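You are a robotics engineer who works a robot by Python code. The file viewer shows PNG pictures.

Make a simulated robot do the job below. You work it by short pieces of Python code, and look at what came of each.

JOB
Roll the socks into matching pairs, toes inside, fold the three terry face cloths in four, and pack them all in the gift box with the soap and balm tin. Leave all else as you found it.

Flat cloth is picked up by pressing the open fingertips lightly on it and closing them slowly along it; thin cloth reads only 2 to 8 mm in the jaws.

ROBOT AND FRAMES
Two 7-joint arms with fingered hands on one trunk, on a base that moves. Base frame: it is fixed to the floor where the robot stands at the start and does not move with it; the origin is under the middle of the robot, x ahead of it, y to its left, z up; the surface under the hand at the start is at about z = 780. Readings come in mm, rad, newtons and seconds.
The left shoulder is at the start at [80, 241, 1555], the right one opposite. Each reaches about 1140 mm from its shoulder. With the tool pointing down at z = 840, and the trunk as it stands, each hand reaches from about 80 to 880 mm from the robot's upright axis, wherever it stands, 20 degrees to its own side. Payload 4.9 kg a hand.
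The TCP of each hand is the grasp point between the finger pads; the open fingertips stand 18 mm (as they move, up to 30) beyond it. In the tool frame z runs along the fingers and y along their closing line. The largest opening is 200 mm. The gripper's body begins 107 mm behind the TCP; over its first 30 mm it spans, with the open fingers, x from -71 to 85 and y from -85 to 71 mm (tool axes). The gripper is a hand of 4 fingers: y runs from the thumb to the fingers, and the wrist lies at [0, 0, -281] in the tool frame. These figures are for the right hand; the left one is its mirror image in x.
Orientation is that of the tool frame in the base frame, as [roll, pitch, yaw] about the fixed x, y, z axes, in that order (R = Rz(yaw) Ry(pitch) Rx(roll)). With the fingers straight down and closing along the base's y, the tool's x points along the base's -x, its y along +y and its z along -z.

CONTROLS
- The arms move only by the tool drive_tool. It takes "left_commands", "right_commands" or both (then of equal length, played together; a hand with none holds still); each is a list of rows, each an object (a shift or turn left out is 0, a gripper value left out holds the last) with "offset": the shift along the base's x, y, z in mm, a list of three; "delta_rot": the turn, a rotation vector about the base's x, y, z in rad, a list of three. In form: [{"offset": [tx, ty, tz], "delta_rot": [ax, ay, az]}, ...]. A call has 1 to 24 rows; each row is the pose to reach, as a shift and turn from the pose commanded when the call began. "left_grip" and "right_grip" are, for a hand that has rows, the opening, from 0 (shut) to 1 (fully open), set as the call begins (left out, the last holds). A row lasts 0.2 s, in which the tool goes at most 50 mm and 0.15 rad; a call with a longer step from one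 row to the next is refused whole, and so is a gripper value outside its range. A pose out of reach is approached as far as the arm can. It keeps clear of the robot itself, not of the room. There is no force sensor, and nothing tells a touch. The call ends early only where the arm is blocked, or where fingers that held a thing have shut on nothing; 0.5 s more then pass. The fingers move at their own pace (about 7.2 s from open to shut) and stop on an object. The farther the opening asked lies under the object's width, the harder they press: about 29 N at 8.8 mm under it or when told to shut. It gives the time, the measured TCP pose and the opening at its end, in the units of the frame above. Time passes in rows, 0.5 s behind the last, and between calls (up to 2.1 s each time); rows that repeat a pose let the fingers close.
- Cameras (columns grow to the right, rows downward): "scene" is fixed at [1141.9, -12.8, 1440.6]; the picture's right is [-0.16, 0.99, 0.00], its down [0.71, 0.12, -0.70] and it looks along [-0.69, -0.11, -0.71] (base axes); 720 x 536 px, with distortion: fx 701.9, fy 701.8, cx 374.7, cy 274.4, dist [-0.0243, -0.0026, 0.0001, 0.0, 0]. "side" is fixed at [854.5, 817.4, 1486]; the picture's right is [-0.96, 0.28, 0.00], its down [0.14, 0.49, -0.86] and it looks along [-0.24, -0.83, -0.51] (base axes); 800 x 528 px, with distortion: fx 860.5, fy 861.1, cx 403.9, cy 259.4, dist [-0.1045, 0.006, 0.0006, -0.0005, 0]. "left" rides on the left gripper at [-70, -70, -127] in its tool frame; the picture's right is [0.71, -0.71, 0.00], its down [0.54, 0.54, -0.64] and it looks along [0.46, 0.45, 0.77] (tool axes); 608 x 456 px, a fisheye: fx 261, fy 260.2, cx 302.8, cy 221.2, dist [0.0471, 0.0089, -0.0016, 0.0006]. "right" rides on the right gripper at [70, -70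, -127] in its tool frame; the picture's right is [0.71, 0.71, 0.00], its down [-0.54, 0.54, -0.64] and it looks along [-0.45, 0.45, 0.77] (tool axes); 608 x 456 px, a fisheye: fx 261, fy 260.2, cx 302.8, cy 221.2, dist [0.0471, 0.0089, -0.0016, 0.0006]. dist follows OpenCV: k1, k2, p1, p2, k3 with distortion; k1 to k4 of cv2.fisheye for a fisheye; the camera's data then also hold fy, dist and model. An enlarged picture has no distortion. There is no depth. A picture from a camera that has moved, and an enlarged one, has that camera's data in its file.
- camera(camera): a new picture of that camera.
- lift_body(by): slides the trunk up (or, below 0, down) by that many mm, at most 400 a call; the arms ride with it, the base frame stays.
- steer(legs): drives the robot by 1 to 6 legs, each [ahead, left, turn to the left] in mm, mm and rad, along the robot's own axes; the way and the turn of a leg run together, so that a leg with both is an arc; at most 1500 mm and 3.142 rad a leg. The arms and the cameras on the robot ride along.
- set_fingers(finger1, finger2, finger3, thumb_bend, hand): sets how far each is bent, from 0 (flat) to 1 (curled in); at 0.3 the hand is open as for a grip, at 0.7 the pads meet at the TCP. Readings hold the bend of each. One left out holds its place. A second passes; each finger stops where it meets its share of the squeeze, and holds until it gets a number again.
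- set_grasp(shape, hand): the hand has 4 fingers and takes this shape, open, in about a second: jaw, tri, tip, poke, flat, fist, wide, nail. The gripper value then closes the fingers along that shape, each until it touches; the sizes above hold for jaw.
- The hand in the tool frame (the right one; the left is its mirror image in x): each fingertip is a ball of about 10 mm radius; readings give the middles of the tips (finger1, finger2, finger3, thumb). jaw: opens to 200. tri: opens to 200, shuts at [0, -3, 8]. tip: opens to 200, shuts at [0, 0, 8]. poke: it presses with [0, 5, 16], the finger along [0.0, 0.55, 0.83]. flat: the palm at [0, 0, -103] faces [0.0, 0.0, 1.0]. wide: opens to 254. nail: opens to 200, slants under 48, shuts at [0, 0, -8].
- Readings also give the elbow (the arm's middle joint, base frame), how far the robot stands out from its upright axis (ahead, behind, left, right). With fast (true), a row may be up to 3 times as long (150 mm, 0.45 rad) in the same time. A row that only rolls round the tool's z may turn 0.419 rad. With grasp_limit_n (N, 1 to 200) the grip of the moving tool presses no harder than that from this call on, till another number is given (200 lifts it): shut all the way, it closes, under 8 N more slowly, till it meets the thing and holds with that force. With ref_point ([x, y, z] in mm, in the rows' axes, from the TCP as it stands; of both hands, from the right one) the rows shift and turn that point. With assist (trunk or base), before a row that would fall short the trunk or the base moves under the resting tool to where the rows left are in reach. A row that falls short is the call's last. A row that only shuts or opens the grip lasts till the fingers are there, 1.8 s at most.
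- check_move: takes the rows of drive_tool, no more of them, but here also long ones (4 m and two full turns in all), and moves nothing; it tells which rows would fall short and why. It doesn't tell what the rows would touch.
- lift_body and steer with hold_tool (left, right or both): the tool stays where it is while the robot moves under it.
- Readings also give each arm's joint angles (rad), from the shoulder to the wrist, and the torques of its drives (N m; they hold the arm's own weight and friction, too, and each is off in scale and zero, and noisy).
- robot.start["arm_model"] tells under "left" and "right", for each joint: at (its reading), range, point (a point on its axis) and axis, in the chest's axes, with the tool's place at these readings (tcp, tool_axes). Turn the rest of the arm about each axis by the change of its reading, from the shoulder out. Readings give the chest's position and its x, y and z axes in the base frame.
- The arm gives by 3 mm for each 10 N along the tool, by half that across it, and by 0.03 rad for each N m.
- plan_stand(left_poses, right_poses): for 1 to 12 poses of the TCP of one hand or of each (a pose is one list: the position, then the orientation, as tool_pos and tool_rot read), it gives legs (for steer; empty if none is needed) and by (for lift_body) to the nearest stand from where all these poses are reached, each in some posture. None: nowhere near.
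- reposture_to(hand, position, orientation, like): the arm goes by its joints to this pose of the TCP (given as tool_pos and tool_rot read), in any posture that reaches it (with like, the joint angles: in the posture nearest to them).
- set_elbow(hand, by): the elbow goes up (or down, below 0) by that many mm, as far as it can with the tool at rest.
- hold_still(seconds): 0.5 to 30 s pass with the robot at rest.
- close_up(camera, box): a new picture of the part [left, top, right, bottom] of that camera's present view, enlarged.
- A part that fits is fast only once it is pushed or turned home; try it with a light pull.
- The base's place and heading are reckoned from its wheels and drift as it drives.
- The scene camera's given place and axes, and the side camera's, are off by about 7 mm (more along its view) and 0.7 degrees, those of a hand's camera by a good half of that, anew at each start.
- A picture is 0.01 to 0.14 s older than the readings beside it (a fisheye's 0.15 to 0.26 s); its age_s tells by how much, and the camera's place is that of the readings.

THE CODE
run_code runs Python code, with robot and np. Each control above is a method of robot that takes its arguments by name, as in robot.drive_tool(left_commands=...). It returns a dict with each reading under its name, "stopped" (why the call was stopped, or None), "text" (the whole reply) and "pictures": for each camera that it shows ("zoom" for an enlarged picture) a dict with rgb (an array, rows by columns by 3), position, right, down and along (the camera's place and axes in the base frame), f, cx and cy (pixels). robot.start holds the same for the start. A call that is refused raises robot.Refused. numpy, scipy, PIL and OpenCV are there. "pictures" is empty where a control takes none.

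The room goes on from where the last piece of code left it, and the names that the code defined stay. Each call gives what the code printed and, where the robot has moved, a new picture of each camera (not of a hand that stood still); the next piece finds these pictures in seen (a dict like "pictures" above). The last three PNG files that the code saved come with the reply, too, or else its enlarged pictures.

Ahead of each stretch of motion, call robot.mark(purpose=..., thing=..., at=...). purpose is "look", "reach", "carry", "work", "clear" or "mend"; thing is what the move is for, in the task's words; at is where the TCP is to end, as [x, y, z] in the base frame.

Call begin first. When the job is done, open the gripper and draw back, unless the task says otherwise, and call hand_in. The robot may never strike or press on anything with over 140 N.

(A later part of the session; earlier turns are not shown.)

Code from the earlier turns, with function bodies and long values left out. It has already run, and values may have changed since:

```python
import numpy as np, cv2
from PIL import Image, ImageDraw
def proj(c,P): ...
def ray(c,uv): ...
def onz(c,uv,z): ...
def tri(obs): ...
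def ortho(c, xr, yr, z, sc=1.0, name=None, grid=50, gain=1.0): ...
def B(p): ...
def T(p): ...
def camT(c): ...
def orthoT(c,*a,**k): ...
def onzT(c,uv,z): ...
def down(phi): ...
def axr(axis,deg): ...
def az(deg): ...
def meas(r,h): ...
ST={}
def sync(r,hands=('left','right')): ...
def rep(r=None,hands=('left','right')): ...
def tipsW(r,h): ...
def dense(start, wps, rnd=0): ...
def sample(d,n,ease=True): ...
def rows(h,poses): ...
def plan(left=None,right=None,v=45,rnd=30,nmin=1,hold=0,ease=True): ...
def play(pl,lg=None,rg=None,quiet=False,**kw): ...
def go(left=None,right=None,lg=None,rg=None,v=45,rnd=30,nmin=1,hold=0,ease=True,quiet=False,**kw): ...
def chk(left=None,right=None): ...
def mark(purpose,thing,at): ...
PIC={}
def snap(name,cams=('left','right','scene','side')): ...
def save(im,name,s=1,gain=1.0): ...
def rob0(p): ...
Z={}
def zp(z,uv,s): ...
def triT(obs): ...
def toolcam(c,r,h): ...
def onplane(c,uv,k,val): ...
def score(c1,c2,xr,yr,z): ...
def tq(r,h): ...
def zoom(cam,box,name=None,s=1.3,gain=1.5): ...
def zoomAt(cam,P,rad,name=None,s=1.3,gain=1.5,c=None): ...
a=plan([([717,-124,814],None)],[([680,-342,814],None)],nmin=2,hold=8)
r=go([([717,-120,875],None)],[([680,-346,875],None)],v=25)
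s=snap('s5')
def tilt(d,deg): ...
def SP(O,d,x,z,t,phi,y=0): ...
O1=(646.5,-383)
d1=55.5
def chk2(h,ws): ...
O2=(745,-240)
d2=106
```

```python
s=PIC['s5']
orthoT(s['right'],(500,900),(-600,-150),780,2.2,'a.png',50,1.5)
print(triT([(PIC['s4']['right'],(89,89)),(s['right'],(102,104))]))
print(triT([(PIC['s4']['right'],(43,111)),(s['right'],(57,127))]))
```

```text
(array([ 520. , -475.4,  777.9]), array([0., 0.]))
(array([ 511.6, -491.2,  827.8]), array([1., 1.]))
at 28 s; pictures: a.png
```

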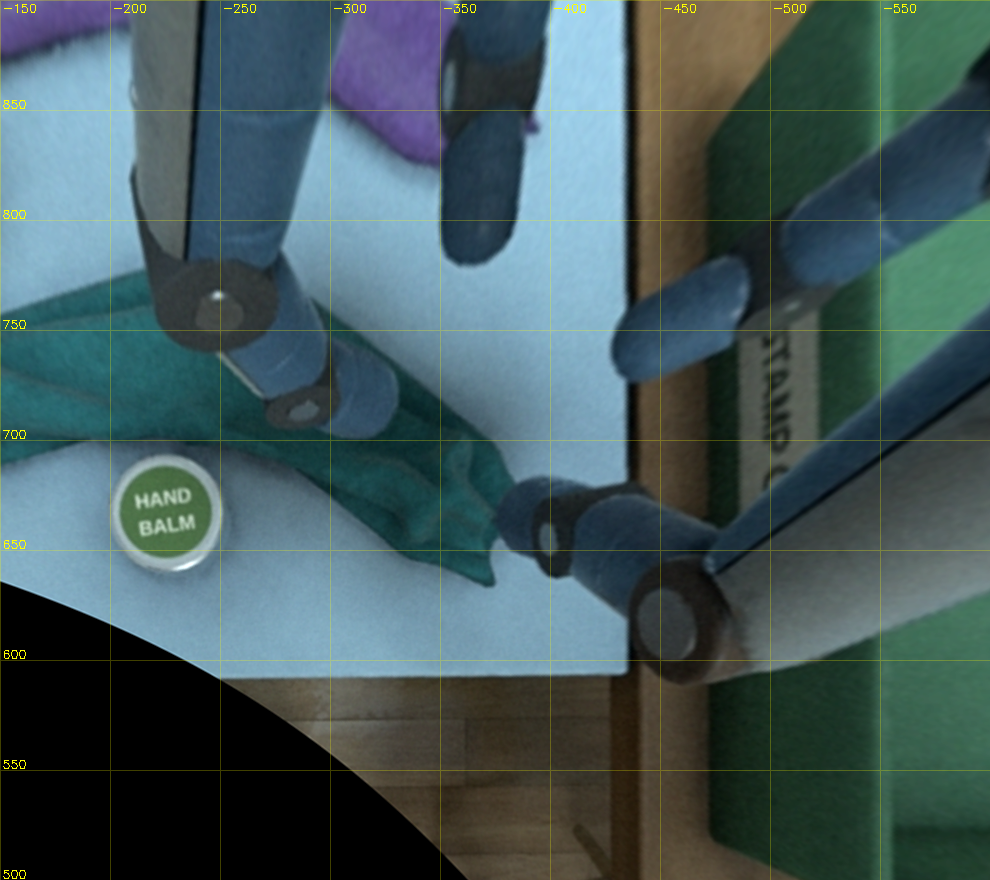

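```python
mark('reach','teal socks, toes',SP(O1,d1,14,802,0,11)[0])
r=go([([700,130,900],down(-70))],[SP(O1,d1,14,835,0,11),SP(O1,d1,14,803,0,11)],rg=0.27,v=35,rnd=15)
r=go(None,[SP(O1,d1,15,801,0,11),SP(O1,d1,26,801.5,0,11)],rg=0,nmin=8,hold=2,rnd=0,ease=False,grasp_limit_n=10)
print(r['right_fingertips'])
zoom('scene',[260,340,460,500],'a.png',1.5)
zoomAt('side',[670,-350,795],70,'b.png',1.0,1.6)
```

```text
left pos [699.1 130.  900.7] err [-0.9  0.   0.7] roterr 0.3 y [ 0.35 -0.94  0.  ] z [-0. -0. -1.] w 63.6 jaw q [ 0.86  1.15 -2.26  2.03  0.85 -1.22  0.23]
right pos [ 653.9 -371.9  803.3] err [-0.5 -0.5  0.3] roterr 0.1 y [0.98 0.19 0.  ] z [ 0.  0. -1.] w 53.8 jaw q [ 1.43  1.07 -2.42  1.88  0.72 -1.06  0.72]
t 29.9 stopped None base [256. -16.] 0.0 chest z 1554.4
right pos [ 660.5 -360.5  803.5] err [-0.7  1.1  2. ] roterr 0.2 y [0.98 0.19 0.  ] z [ 0.  0. -1.] w 0.0 jaw q [ 1.41  1.05 -2.41  1.87  0.72 -1.08  0.73]
t 32.4 stopped None base [257. -16.] 0.0 chest z 1554.4
[[12.1, -1.1, 10.2], [-3.0, 14.1, 9.9], [-15.3, 3.0, 9.8], [0.3, -7.9, 9.7]]
at 32 s; pictures: scene, right, left, side, a.png, b.png
```

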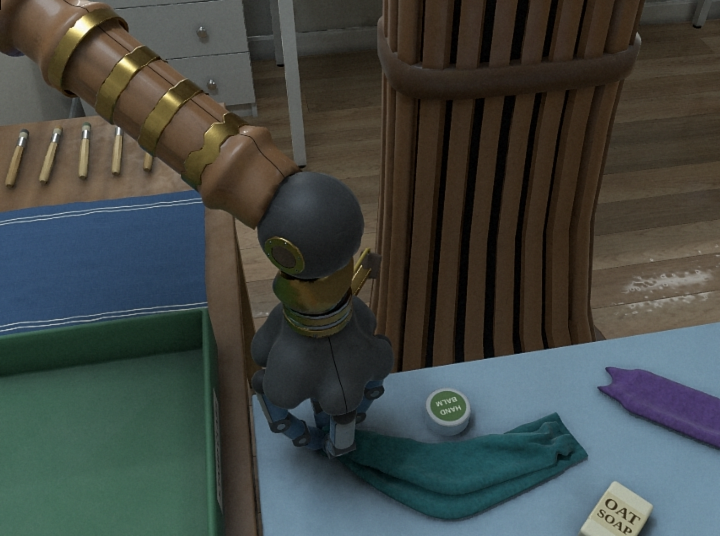

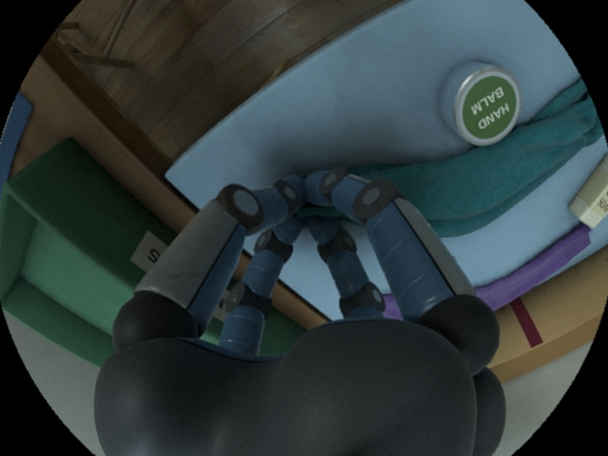

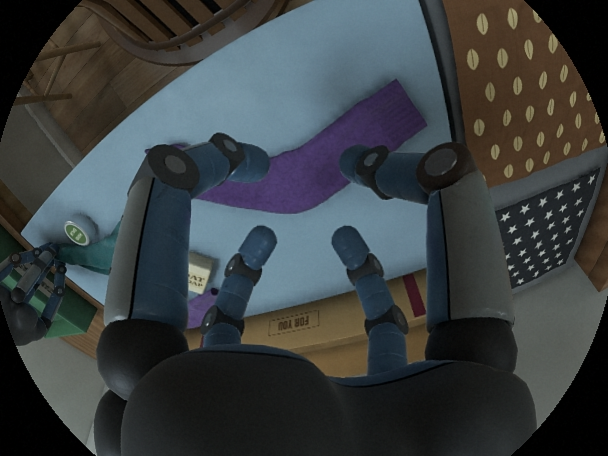

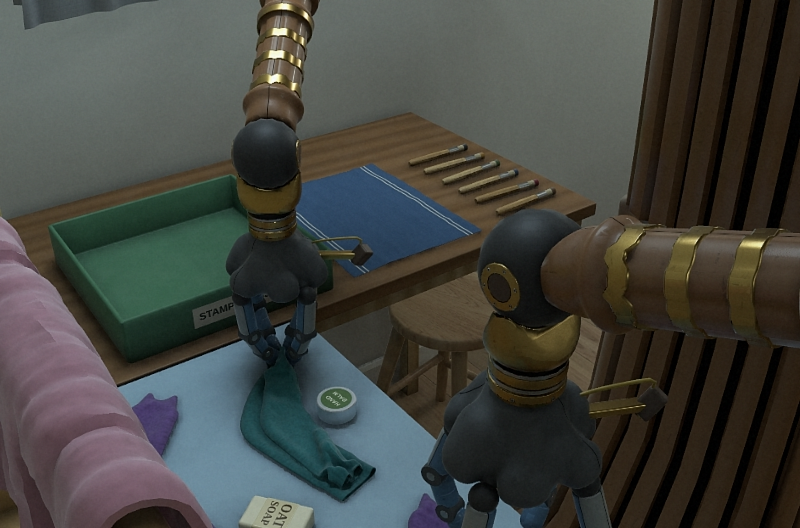

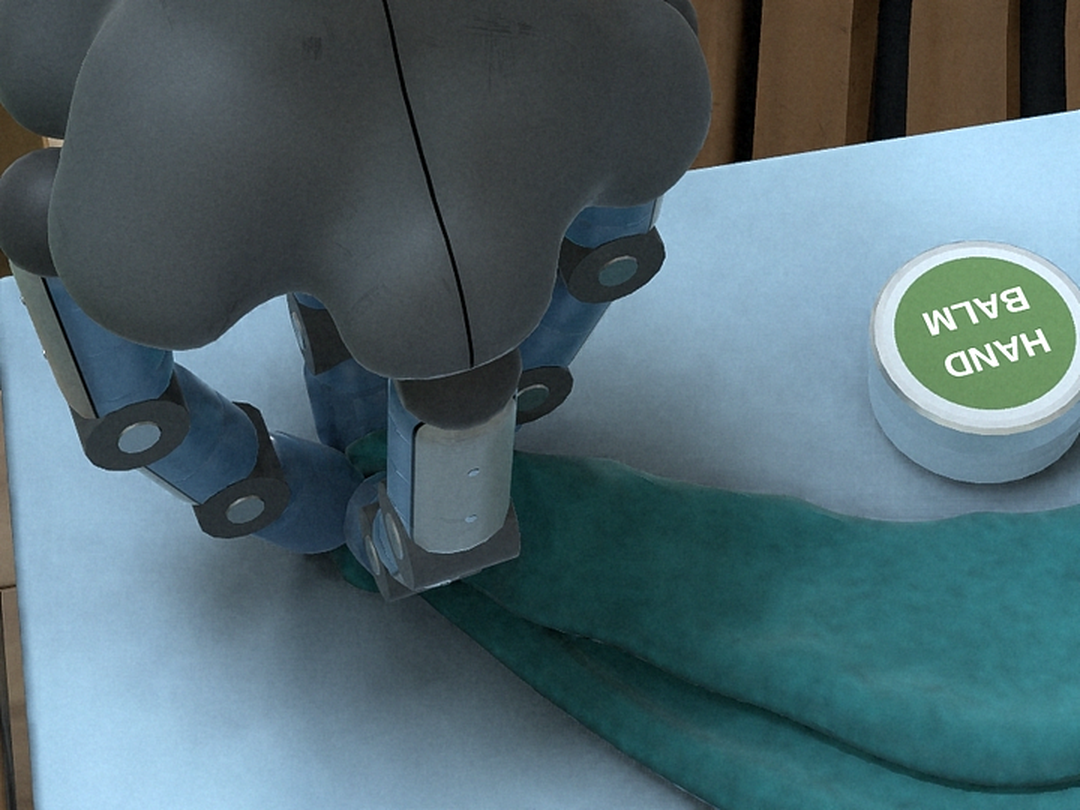

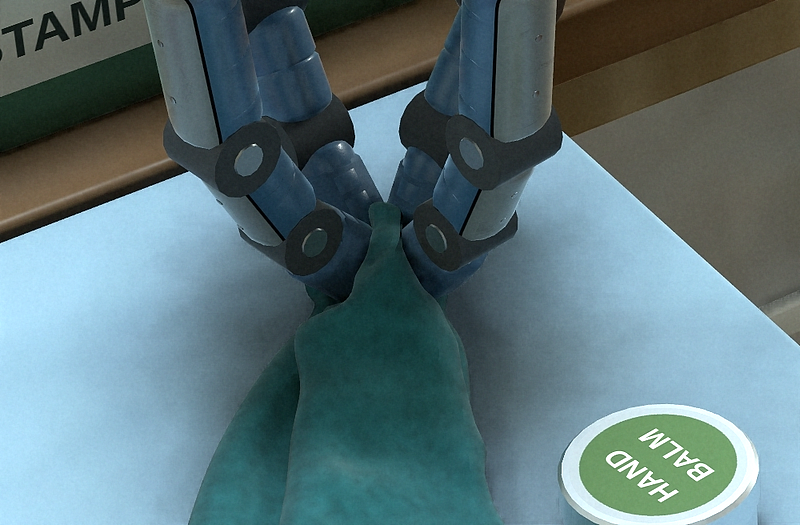

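```python
chk2('right',[SP(O1,d1,55,835,20,11),SP(O1,d1,86,824,45,11)])
chk2('right',[SP(O1,d1,60,810,-45,56),SP(O1,d1,110,835,0,56),SP(O1,d1,140,824,55,56)])
chk2('right',[SP(O2,d2,40,810,-45,106),SP(O2,d2,80,835,0,106),SP(O2,d2,120,824,55,106)])
mark('work','teal socks, roll',SP(O1,d1,86,824,45,11)[0])
r=go(None,[SP(O1,d1,34,826,8,11),SP(O1,d1,58,842,25,11)],v=30,rnd=20)
def look(P,rad=70,cams=('scene','side')):
    ims=[]
    for c in cams:
        z=zoomAt(c,P,rad); im=np.clip(z['rgb']*1.6,0,255).astype(np.uint8); k=620/im.shape[0]
        ims.append(cv2.resize(im,None,fx=k,fy=k,interpolation=cv2.INTER_AREA if k<1 else cv2.INTER_CUBIC)[:620]); Z[c]=z; Z[c+'_k']=k
    Image.fromarray(np.concatenate(ims,1)).save('look.png')
look([680,-340,810])
```

```text
right ['every row is in reach']
right ['every row is in reach']
right ['right hand would fall short: row 3 (row 3: the arm would meet the other arm; short by 12.0 mm and 0.297 rad; the last pose is in reach with the trunk moved by -300.0 mm; with assist the robot looks for a place from which the rows are in reach)']
right pos [ 679.  -335.6  842. ] err [-0.3 -0.4 -0. ] roterr 0.3 y [ 0.95  0.13 -0.3 ] z [-0.24 -0.35 -0.91] w 0.0 jaw q [ 1.04  0.98 -2.22  1.76  0.85 -1.6   0.9 ]
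t 34.7 stopped None base [257. -16.] 0.0 chest z 1554.4
at 35 s; pictures: scene, right, side, look.png
```

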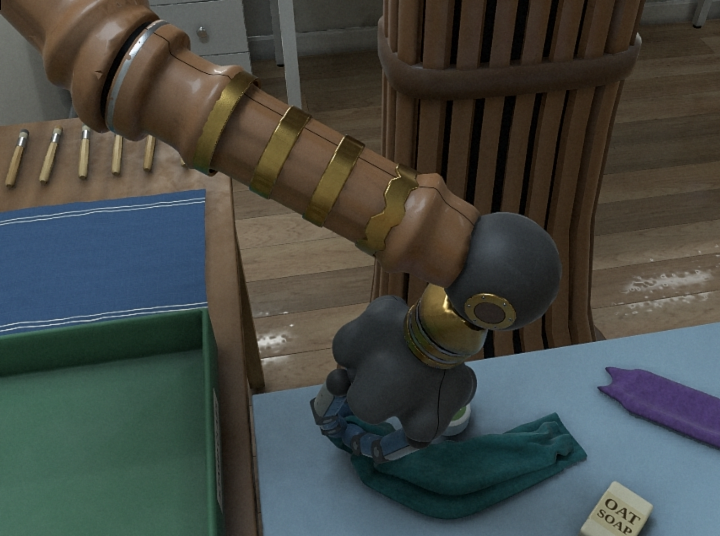

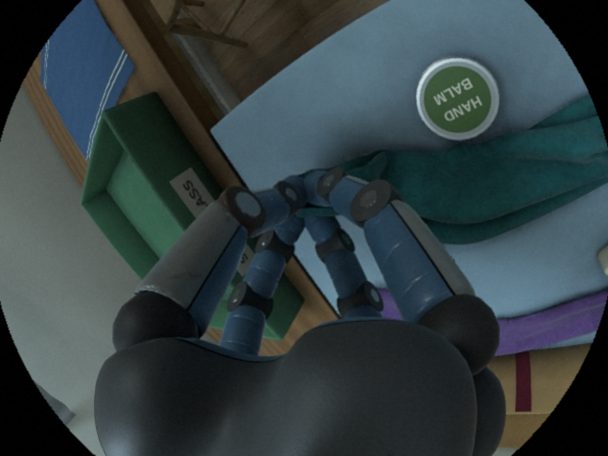

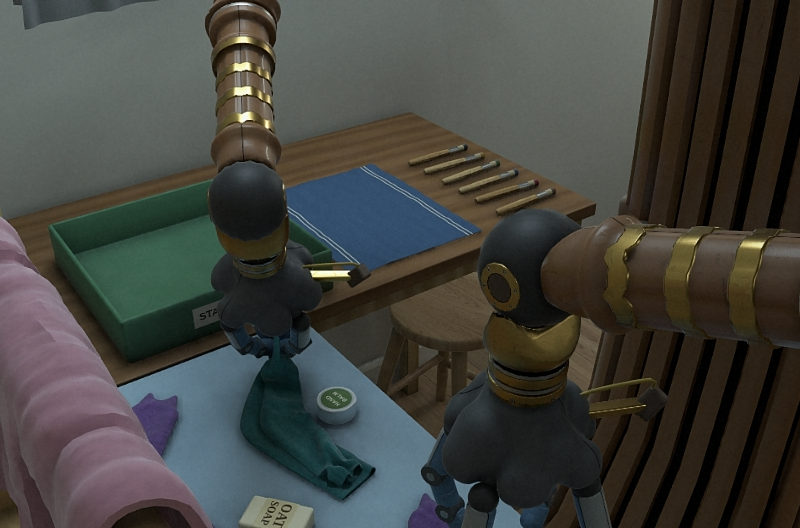

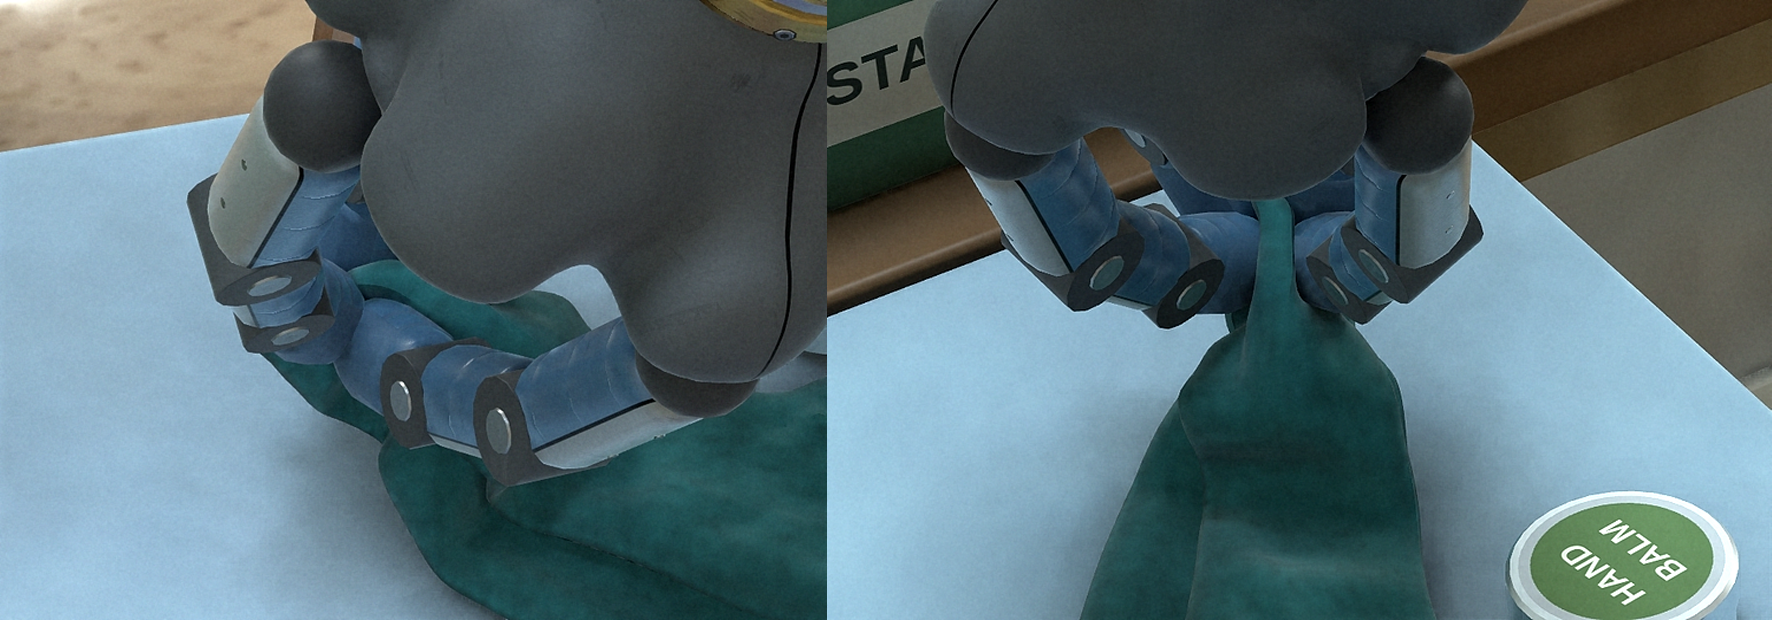

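```python
chk2('right',[SP(O1,d1,76,850,48,11),SP(O1,d1,100,831,58,11)])
r=go(None,[SP(O1,d1,76,850,48,11),SP(O1,d1,100,831,58,11)],v=30,rnd=20)
look([690,-320,805],cams=('scene','right'))
```

```text
right ['every row is in reach']
right pos [ 702.6 -301.3  831.3] err [-0.5 -0.7  0.3] roterr 0.3 y [ 0.79 -0.09 -0.61] z [-0.48 -0.7  -0.53] w 0.0 jaw q [ 0.42  0.88 -2.08  1.11  1.11 -1.92  0.86]
t 37.3 stopped None base [256. -16.] 0.0 chest z 1554.9
at 37 s; pictures: scene, right, side, look.png
```

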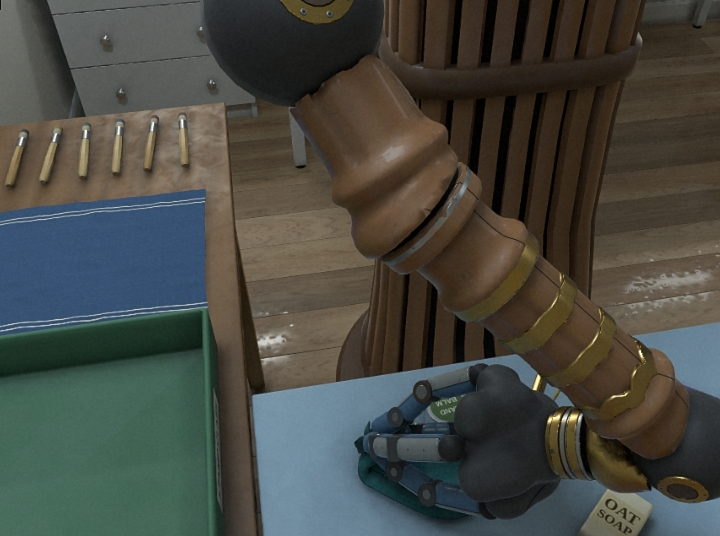

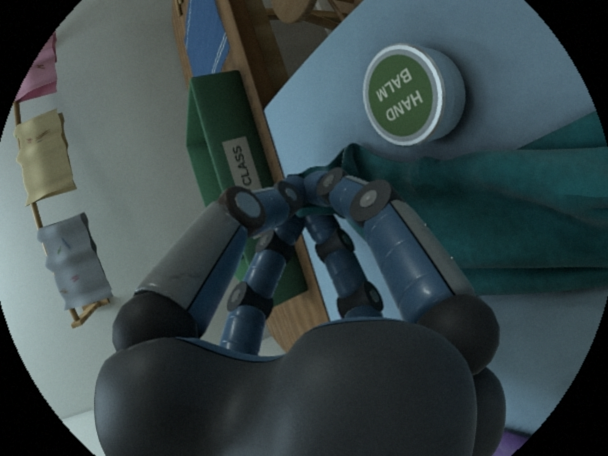

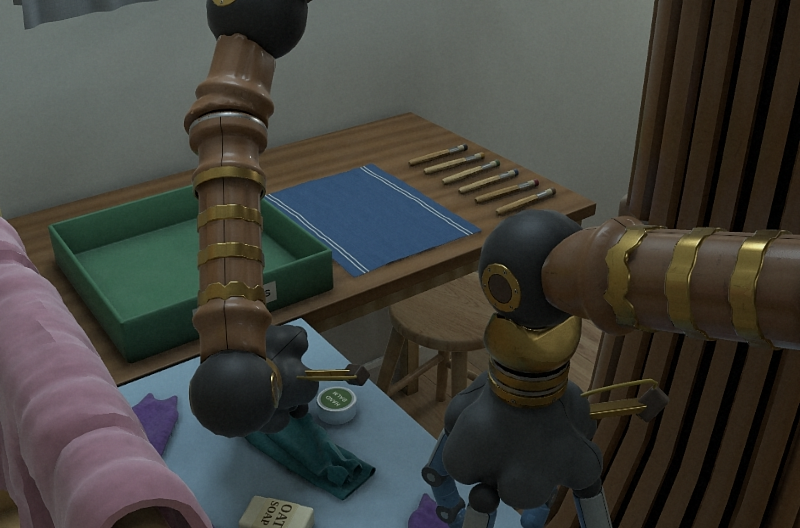

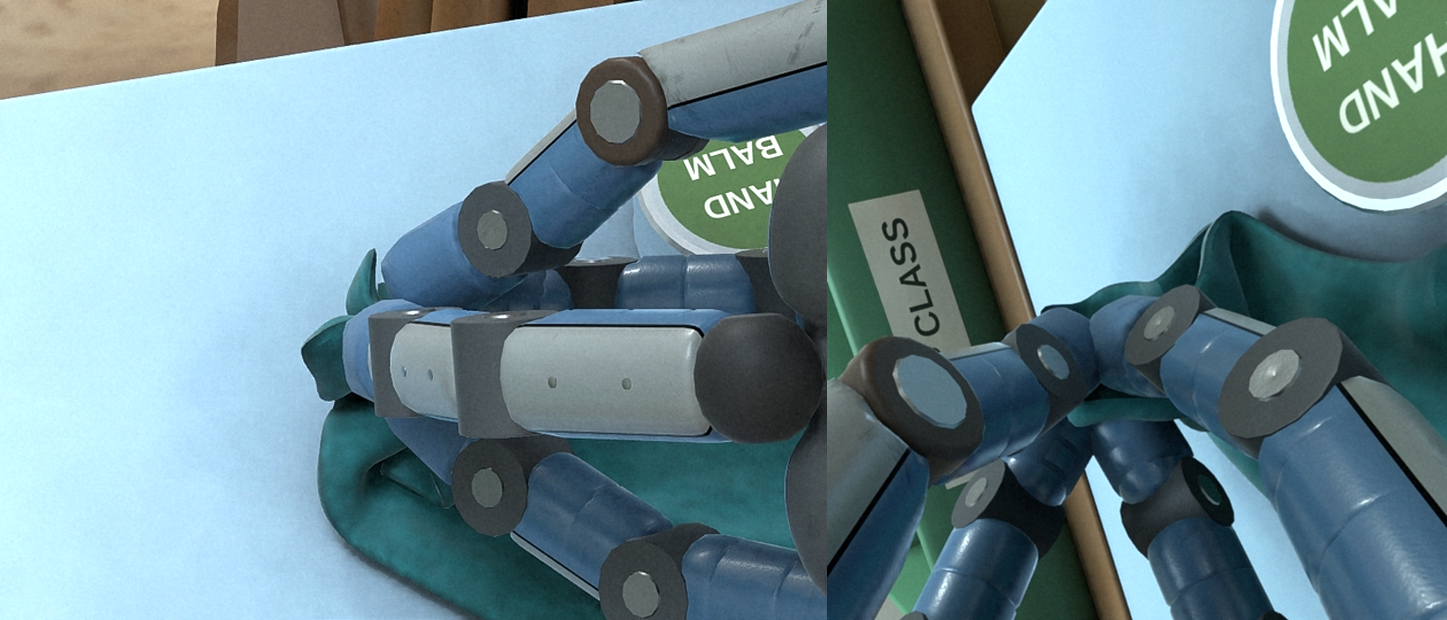

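```python
zoom('right',[10,100,110,330],'a.png',1.6,1.6)
zoom('left',[10,220,110,320],'b.png',1.5,1.6)
zoom('right',[270,110,420,260],'c.png',1.5,2.0)
```

```text
at 37 s; pictures: a.png, b.png, c.png
```

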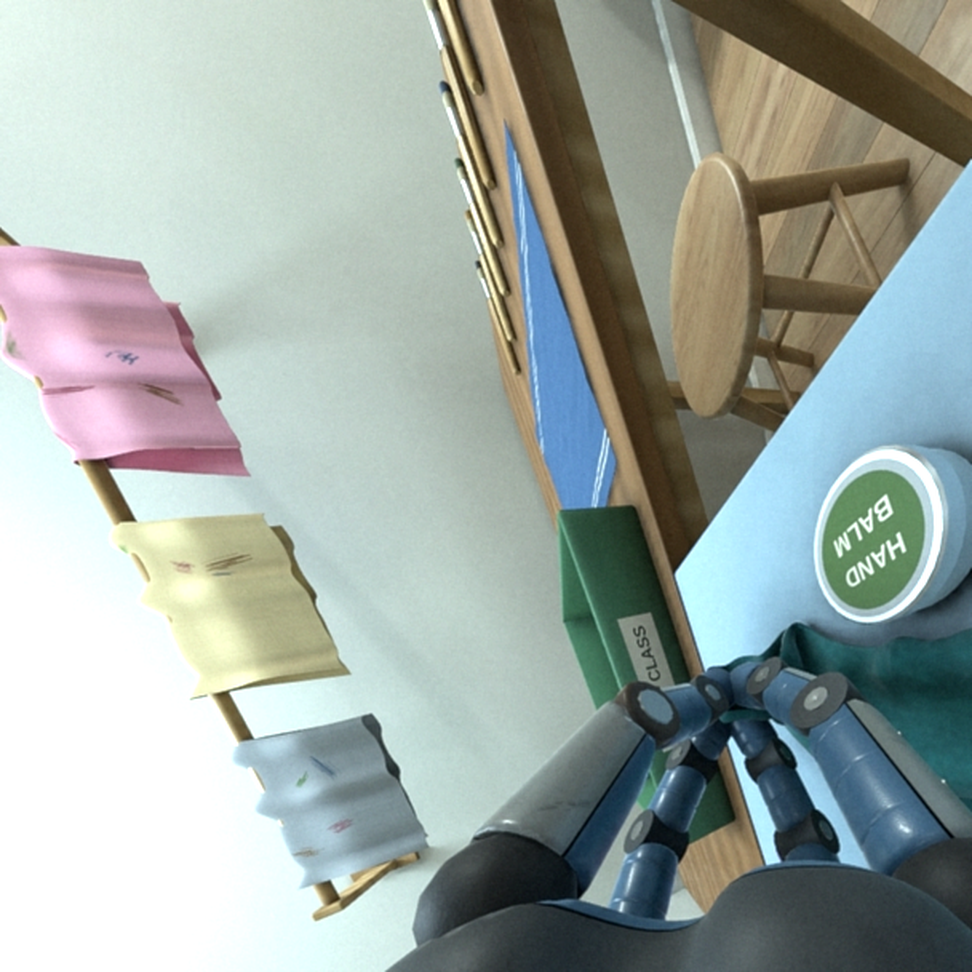

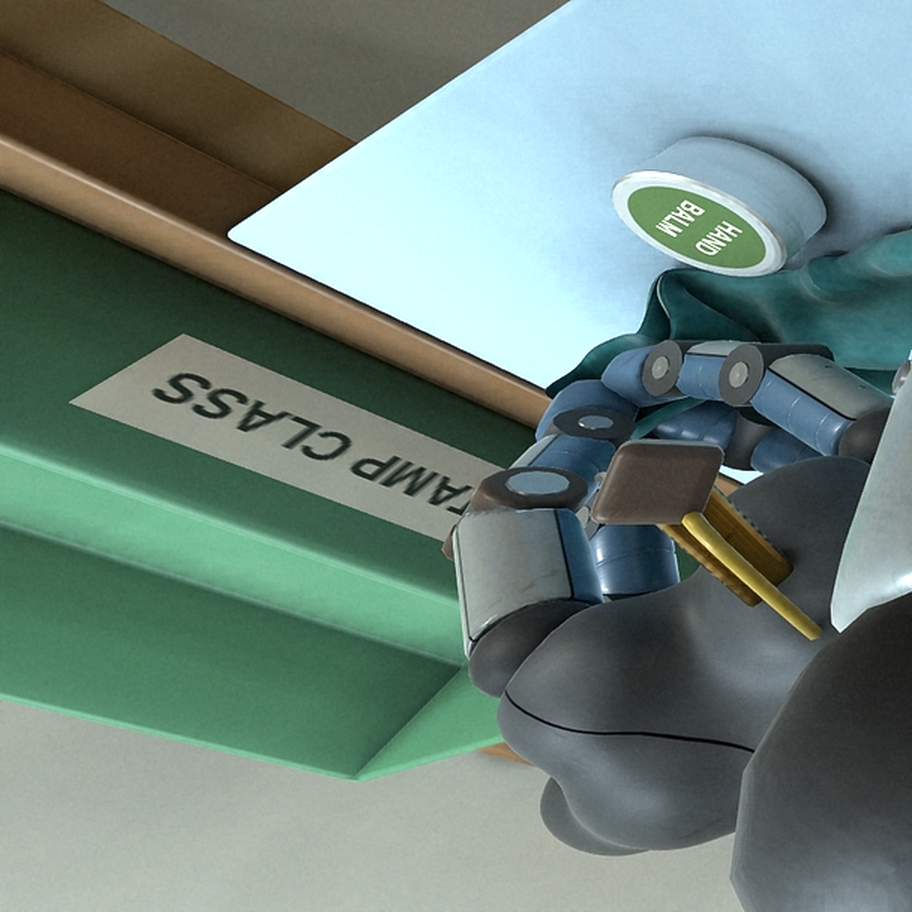

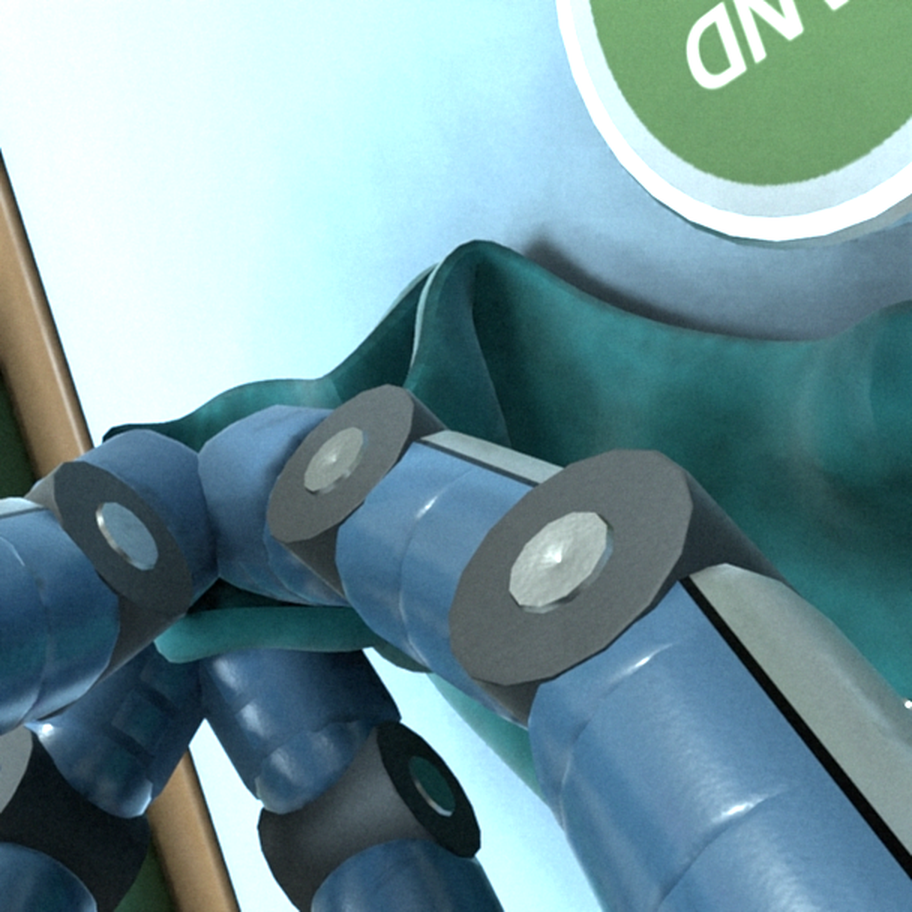

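```python
w=[SP(O1,d1,122,834,58,11),SP(O1,d1,142,824,58,11)]
chk2('right',w)
mark('work','teal socks, roll',w[-1][0])
r=go(None,w,v=14,rnd=10)
zoom('left',[10,220,110,320],'b.png',1.5,1.6)
look([715,-290,805],cams=('scene','right'))
```

```text
right ['every row is in reach']
right pos [ 726.  -266.2  824.4] err [-0.9 -0.2  0.4] roterr 0.4 y [ 0.79 -0.09 -0.61] z [-0.48 -0.7  -0.52] w 0.0 jaw q [ 0.28  0.86 -1.99  0.95  1.13 -1.9   0.81]
t 38.7 stopped None base [257. -16.] 0.0 chest z 1554.9
at 39 s; pictures: scene, right, side, b.png, look.png
```

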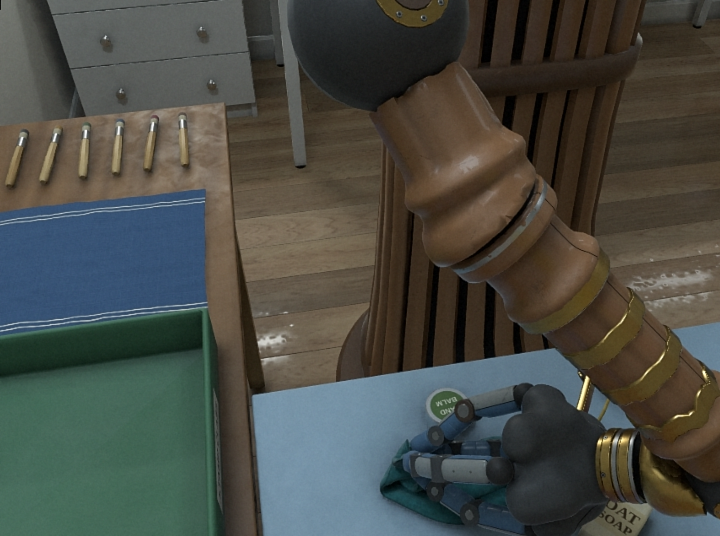

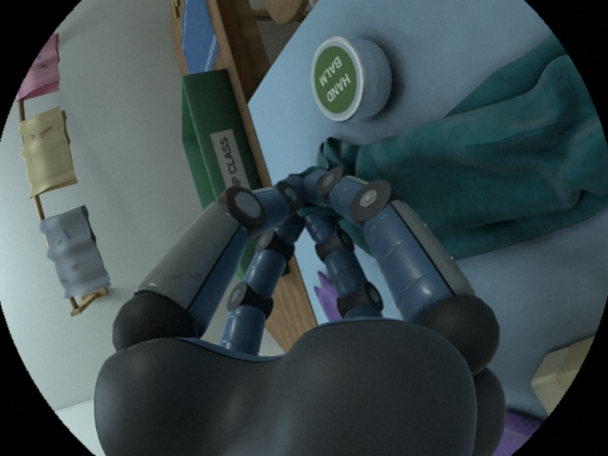

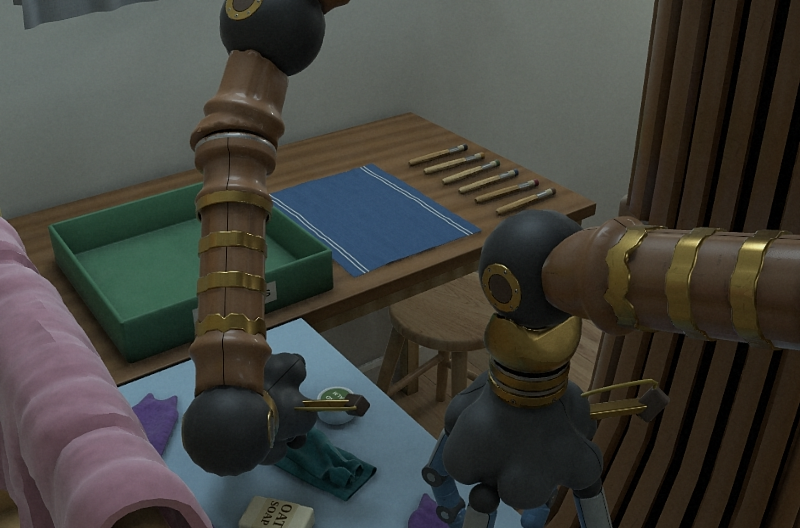

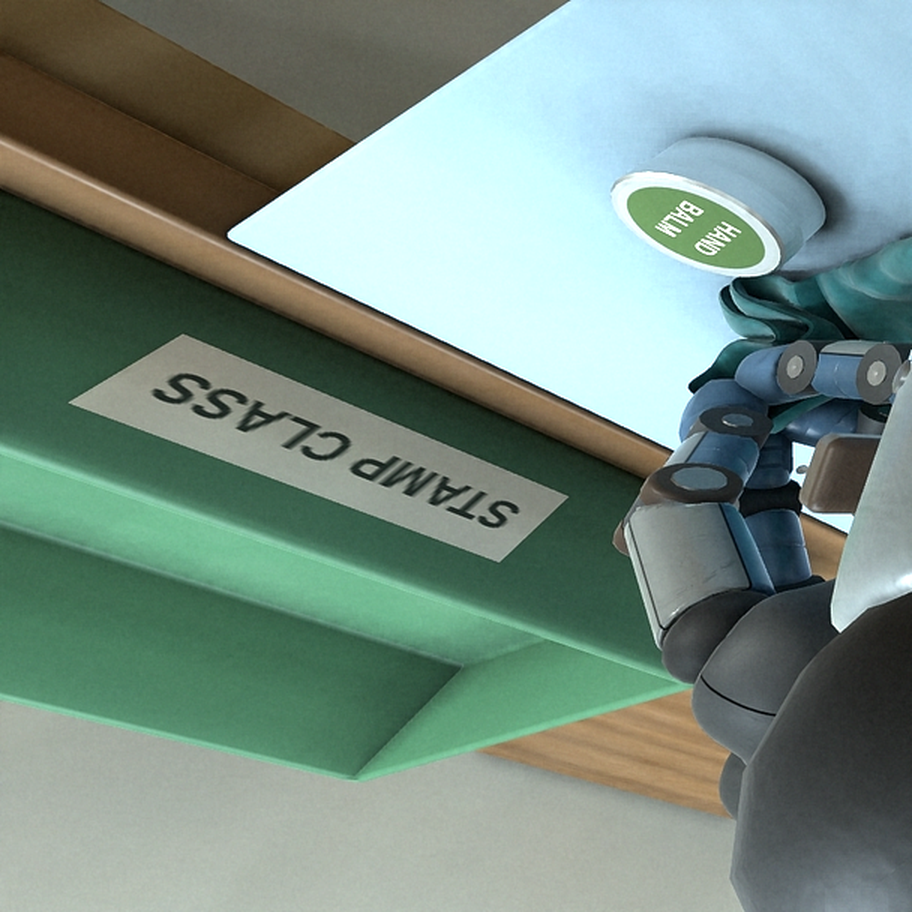

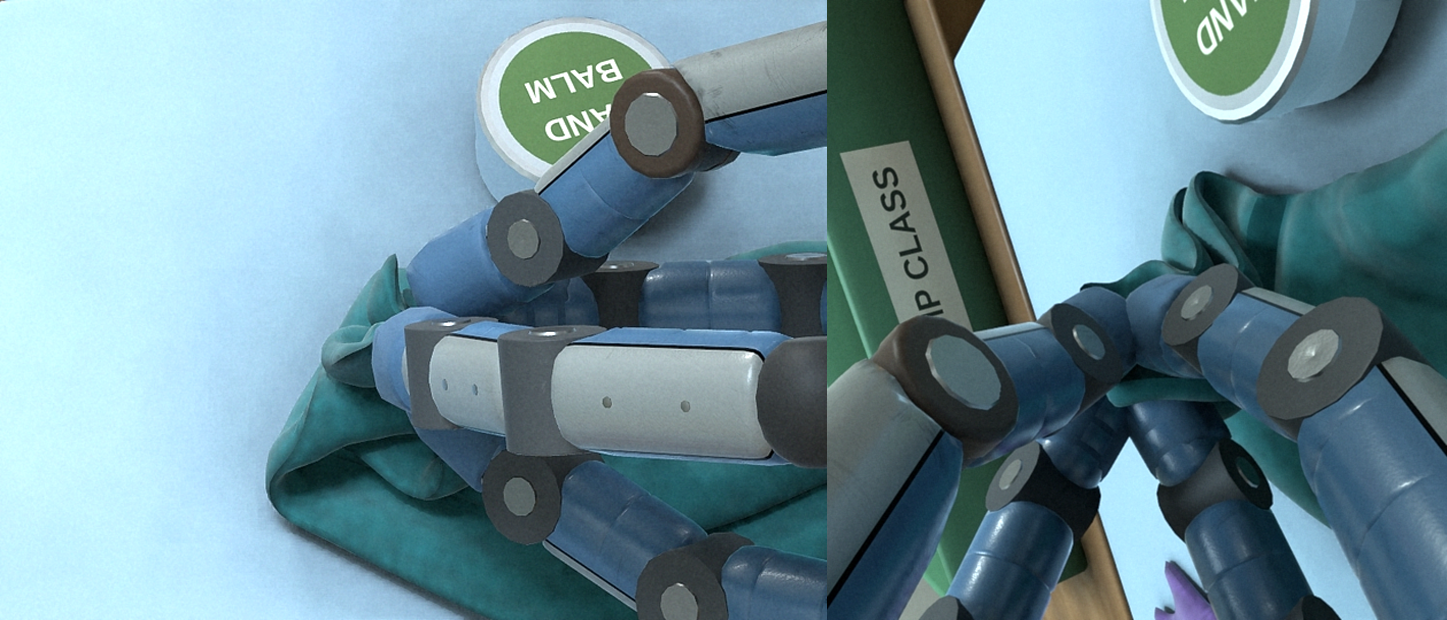

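```python
mark('mend','teal socks, toes',SP(O1,d1,22,807,0,11)[0])
r=go(None,[SP(O1,d1,115,840,55,11),SP(O1,d1,75,850,35,11),SP(O1,d1,36,828,8,11),SP(O1,d1,23,807,0,11)],v=42,rnd=25,quiet=True)
r=go(None,[SP(O1,d1,21,806,0,11)],rg=0.27,nmin=8,quiet=True)
r=go(None,[SP(O1,d1,25,850,0,25),SP(O1,d1,45,905,0,55.5)],v=45,rnd=20,quiet=True)
r=robot.set_grasp(shape='tip',hand='right'); ST['r']=r; rep(r,('right',)); print(r['right_fingertips'],r['right_bend'])
look([690,-320,795],90,cams=('scene','side'))
```

```text
right pos [ 671.5 -346.7  905.3] err [-0.5 -0.8  0.3] roterr 0.2 y [0.57 0.82 0.  ] z [ 0.  0. -1.] w 188.2 tip q [ 1.19  1.36 -2.42  2.1   0.86 -1.01  0.25]
t 47.2 stopped None base [257. -16.] 0.0 chest z 1554.5
[[134.9, 0.5, -4.1], [-0.7, 107.2, 9.5], [-136.0, 0.3, -4.8], [-0.3, -108.2, 8.2]] [0.13, 0.31, 0.12, 0.33]
at 47 s; pictures: scene, right, side, look.png
```

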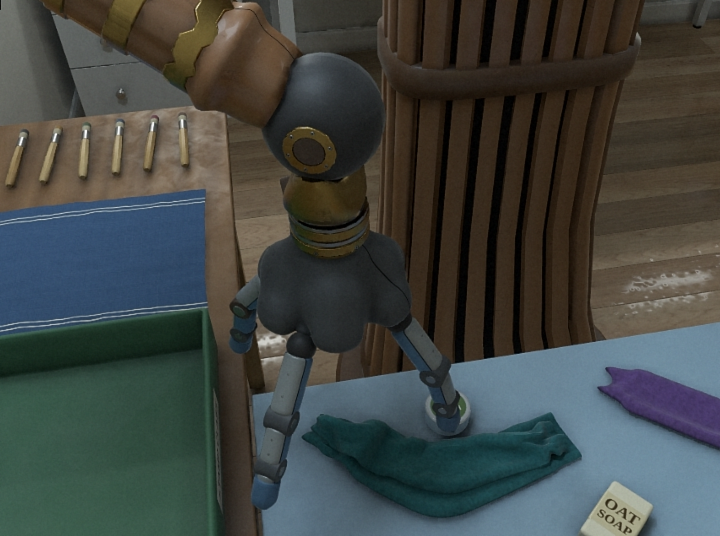

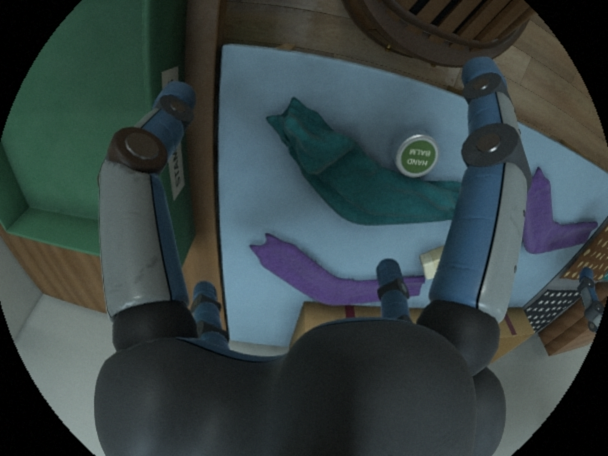

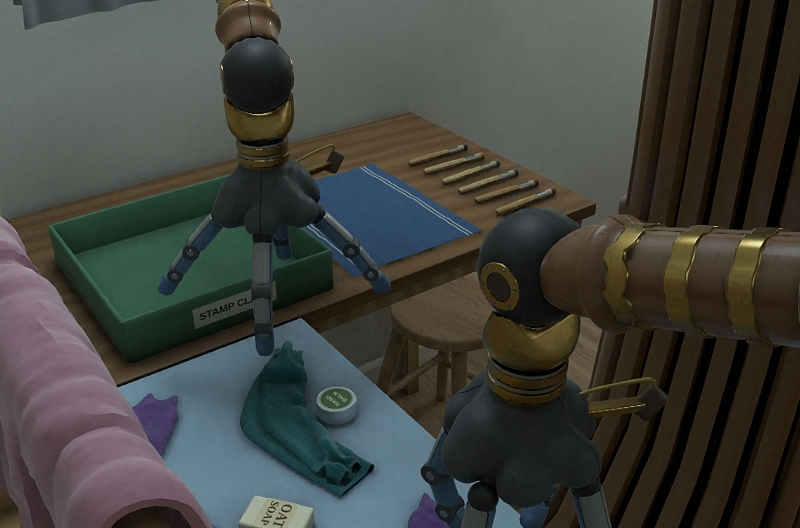

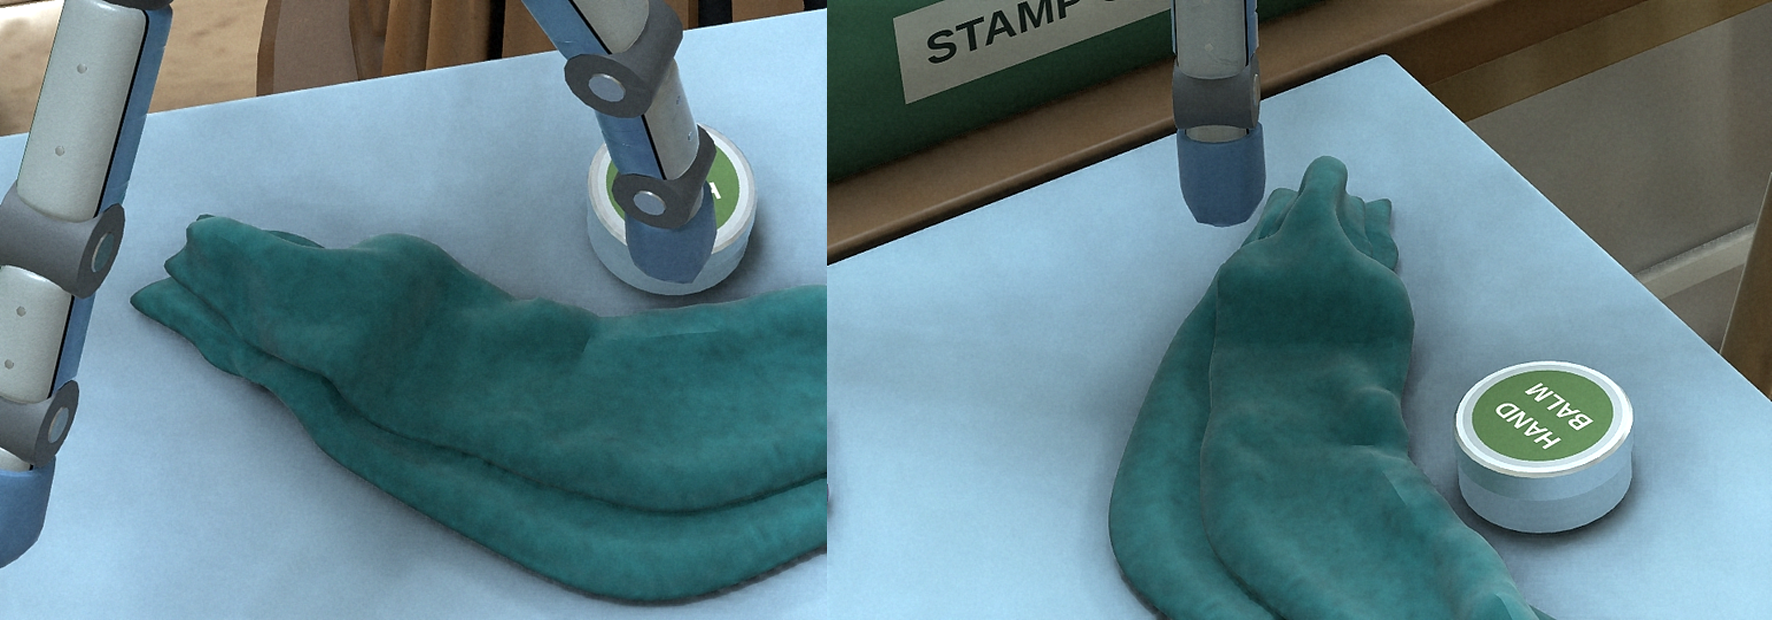

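```python
z=zoomAt('right',[690,-320,790],130)
orthoT(z,(600,800),(-430,-180),788,4,'a.png',25,1.6)
lib4='''
def handpts(h,pose,w,shape='tip'):
    # spheres (centre, radius) of a rough hand model in the table frame
    r=10+w/2; sx=1 if h=='right' else -1
    def fing(r):
        rp=np.interp(r,[10,39,110],[56,72,88]); rd=np.interp(r,[10,39,110],[31,56,103])
        return [(58,-120,20),(rp,-52,15),(rd,-14,13),(r,8,10.5)]
    S=[]
    for k,(ex,ey) in enumerate([(1,0),(0,1),(-1,0),(0,-1)]):
        f=[(58,-120,20),(102,-65,15),(127,-35,13),(146,-13,10.5)] if shape=='tip' and ex else fing(r)
        for a,b in zip(f[:-1],f[1:]):
            for t in np.linspace(0,1,6):
                q=np.array(a)*(1-t)+np.array(b)*t; S.append((ex*q[0],ey*q[0],q[1],q[2],k))
    for ex,ey,rr in [(1,0,85),(0,1,71),(-1,0,71),(0,-1,85)]:
        for zz in (-128,-140): S.append((sx*ex*(rr-24),ey*(rr-24),zz,24,4))
    S+=[(0,0,-150,50,4),(0,0,-195,45,4),(0,0,-235,50,4),(0,0,-281,58,4),(sx*74,-74,-137,22,5)]
    S=np.array(S); return pose[0]+pose[1].apply(S[:,:3]),S[:,3],S[:,4]
OB={'green':([518,-800,780],[850,-473,852]),'boxF':([966,-288,780],[971,278,862]),'boxB':([1165,-288,780],[1200,278,862]),'boxR':([966,-288,780],[1170,-283,862]),'boxL':([966,273,780],[1170,278,862]),
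    'soap':([778,-137,780],[858,-62,809]),'sewing':([860,570,780],[1150,870,900]),'wall':([1188,-1000,0],[1300,1500,2500])}
CY={'tin':([662,-229],25,806)}
def clear(h,poses,w,shape='tip',show=30):
    out={}
    for i,ps in enumerate(poses):
        wi=w[i] if np.ndim(w) else w; C,Rr,K=handpts(h,ps,wi,shape); D={}
        for n,(lo,hi) in OB.items(): D[n]=np.linalg.norm(np.maximum(np.maximum(np.array(lo)-C,C-np.array(hi)),0),axis=1)-Rr
        for n,(c,rad,top) in CY.items(): D[n]=np.hypot(np.maximum(np.linalg.norm(C[:,:2]-c,axis=1)-rad,0),np.maximum(C[:,2]-top,0))-Rr
        D['table']=np.where(C[:,0]>585,C[:,2]-780-Rr,999)
        for n,d in D.items():
            j=d.argmin()
            if n not in out or d[j]<out[n][0]: out[n]=(round(float(d[j]),1),i,int(K[j]))
    print('clear',{n:v for n,v in out.items() if v[0]<show})
def PP(O,d,x,hgt,t,phi,y=0):
    # pose whose pinch centre (8 mm beyond the TCP) is x along d, hgt over the table
    p,R=SP(O,d,x,780+hgt,t,phi,y); return (p-R.apply([0,0,8.]),R)
def FR(O,d,F,R_,phi,y=0):
    # pose and opening from the front and rear ball centres (x, height)
    F=np.array(F,float); R_=np.array(R_,float); c=(F+R_)/2; e=F-R_
    return PP(O,d,c[0],c[1],np.degrees(np.arctan2(-e[1],e[0])),phi,y), np.linalg.norm(e)-20
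'''
open('lib4.py','w').write(lib4); exec(lib4)
```

```text
at 47 s; pictures: a.png
```

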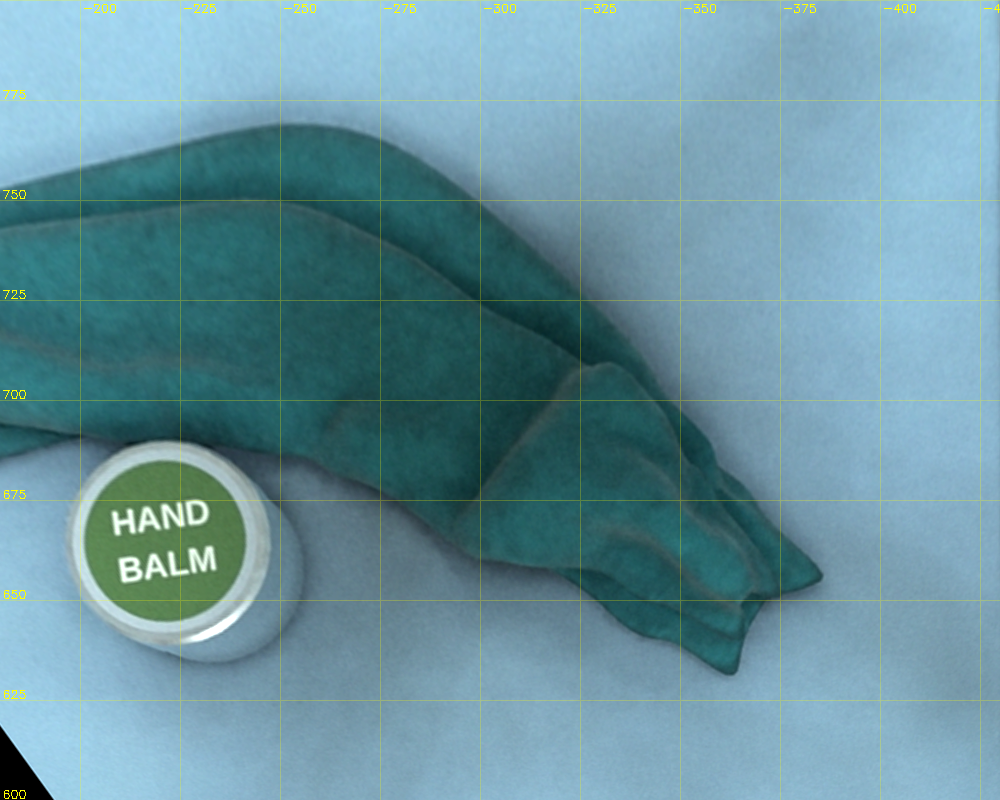

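```python
O1=(644,-377); d1=53
ps,w0=FR(O1,d1,(44,13.5),(-9,10),d1); print(ps[0],w0)
up=(ps[0]+[0,0,35],ps[1])
pl=plan(None,[up],nmin=24,rnd=0)
clear('right',pl['right'],np.linspace(200,60,24)); clear('right',[ps],w0)
mark('reach','teal socks, toes',ps[0])
r=play(pl,rg=w0/200,quiet=True)
r=go(None,[ps],nmin=5)
print(r['right_fingertips'],tipsW(r,'right'))
look([670,-345,795],60,cams=('scene','side','right'))
```

```text
[ 654.2145139  -363.44488222  799.73261292] 33.115440316352455
clear {'green': (10.5, 23, 2)}
clear {'green': (10.5, 0, 2), 'table': (-0.5, 0, 3)}
right pos [ 653.7 -364.1  801.4] err [-0.5 -0.7  1.7] roterr 0.2 y [0.6  0.8  0.07] z [ 0.04  0.05 -1.  ] w 33.5 tip q [ 1.34  1.16 -2.5   1.88  0.72 -0.89  0.11]
t 54.0 stopped None base [256. -16.] 0.0 chest z 1554.5
[[145.7, 0.6, -12.6], [0.1, 26.2, 7.8], [-145.3, -0.3, -12.7], [0.1, -26.8, 8.5]] [[ 537.1 -276.8  813.7]
 [ 669.7 -342.7  795.4]
 [ 769.1 -452.3  814.3]
 [ 637.9 -385.   791.1]]
at 54 s; pictures: scene, right, side
```

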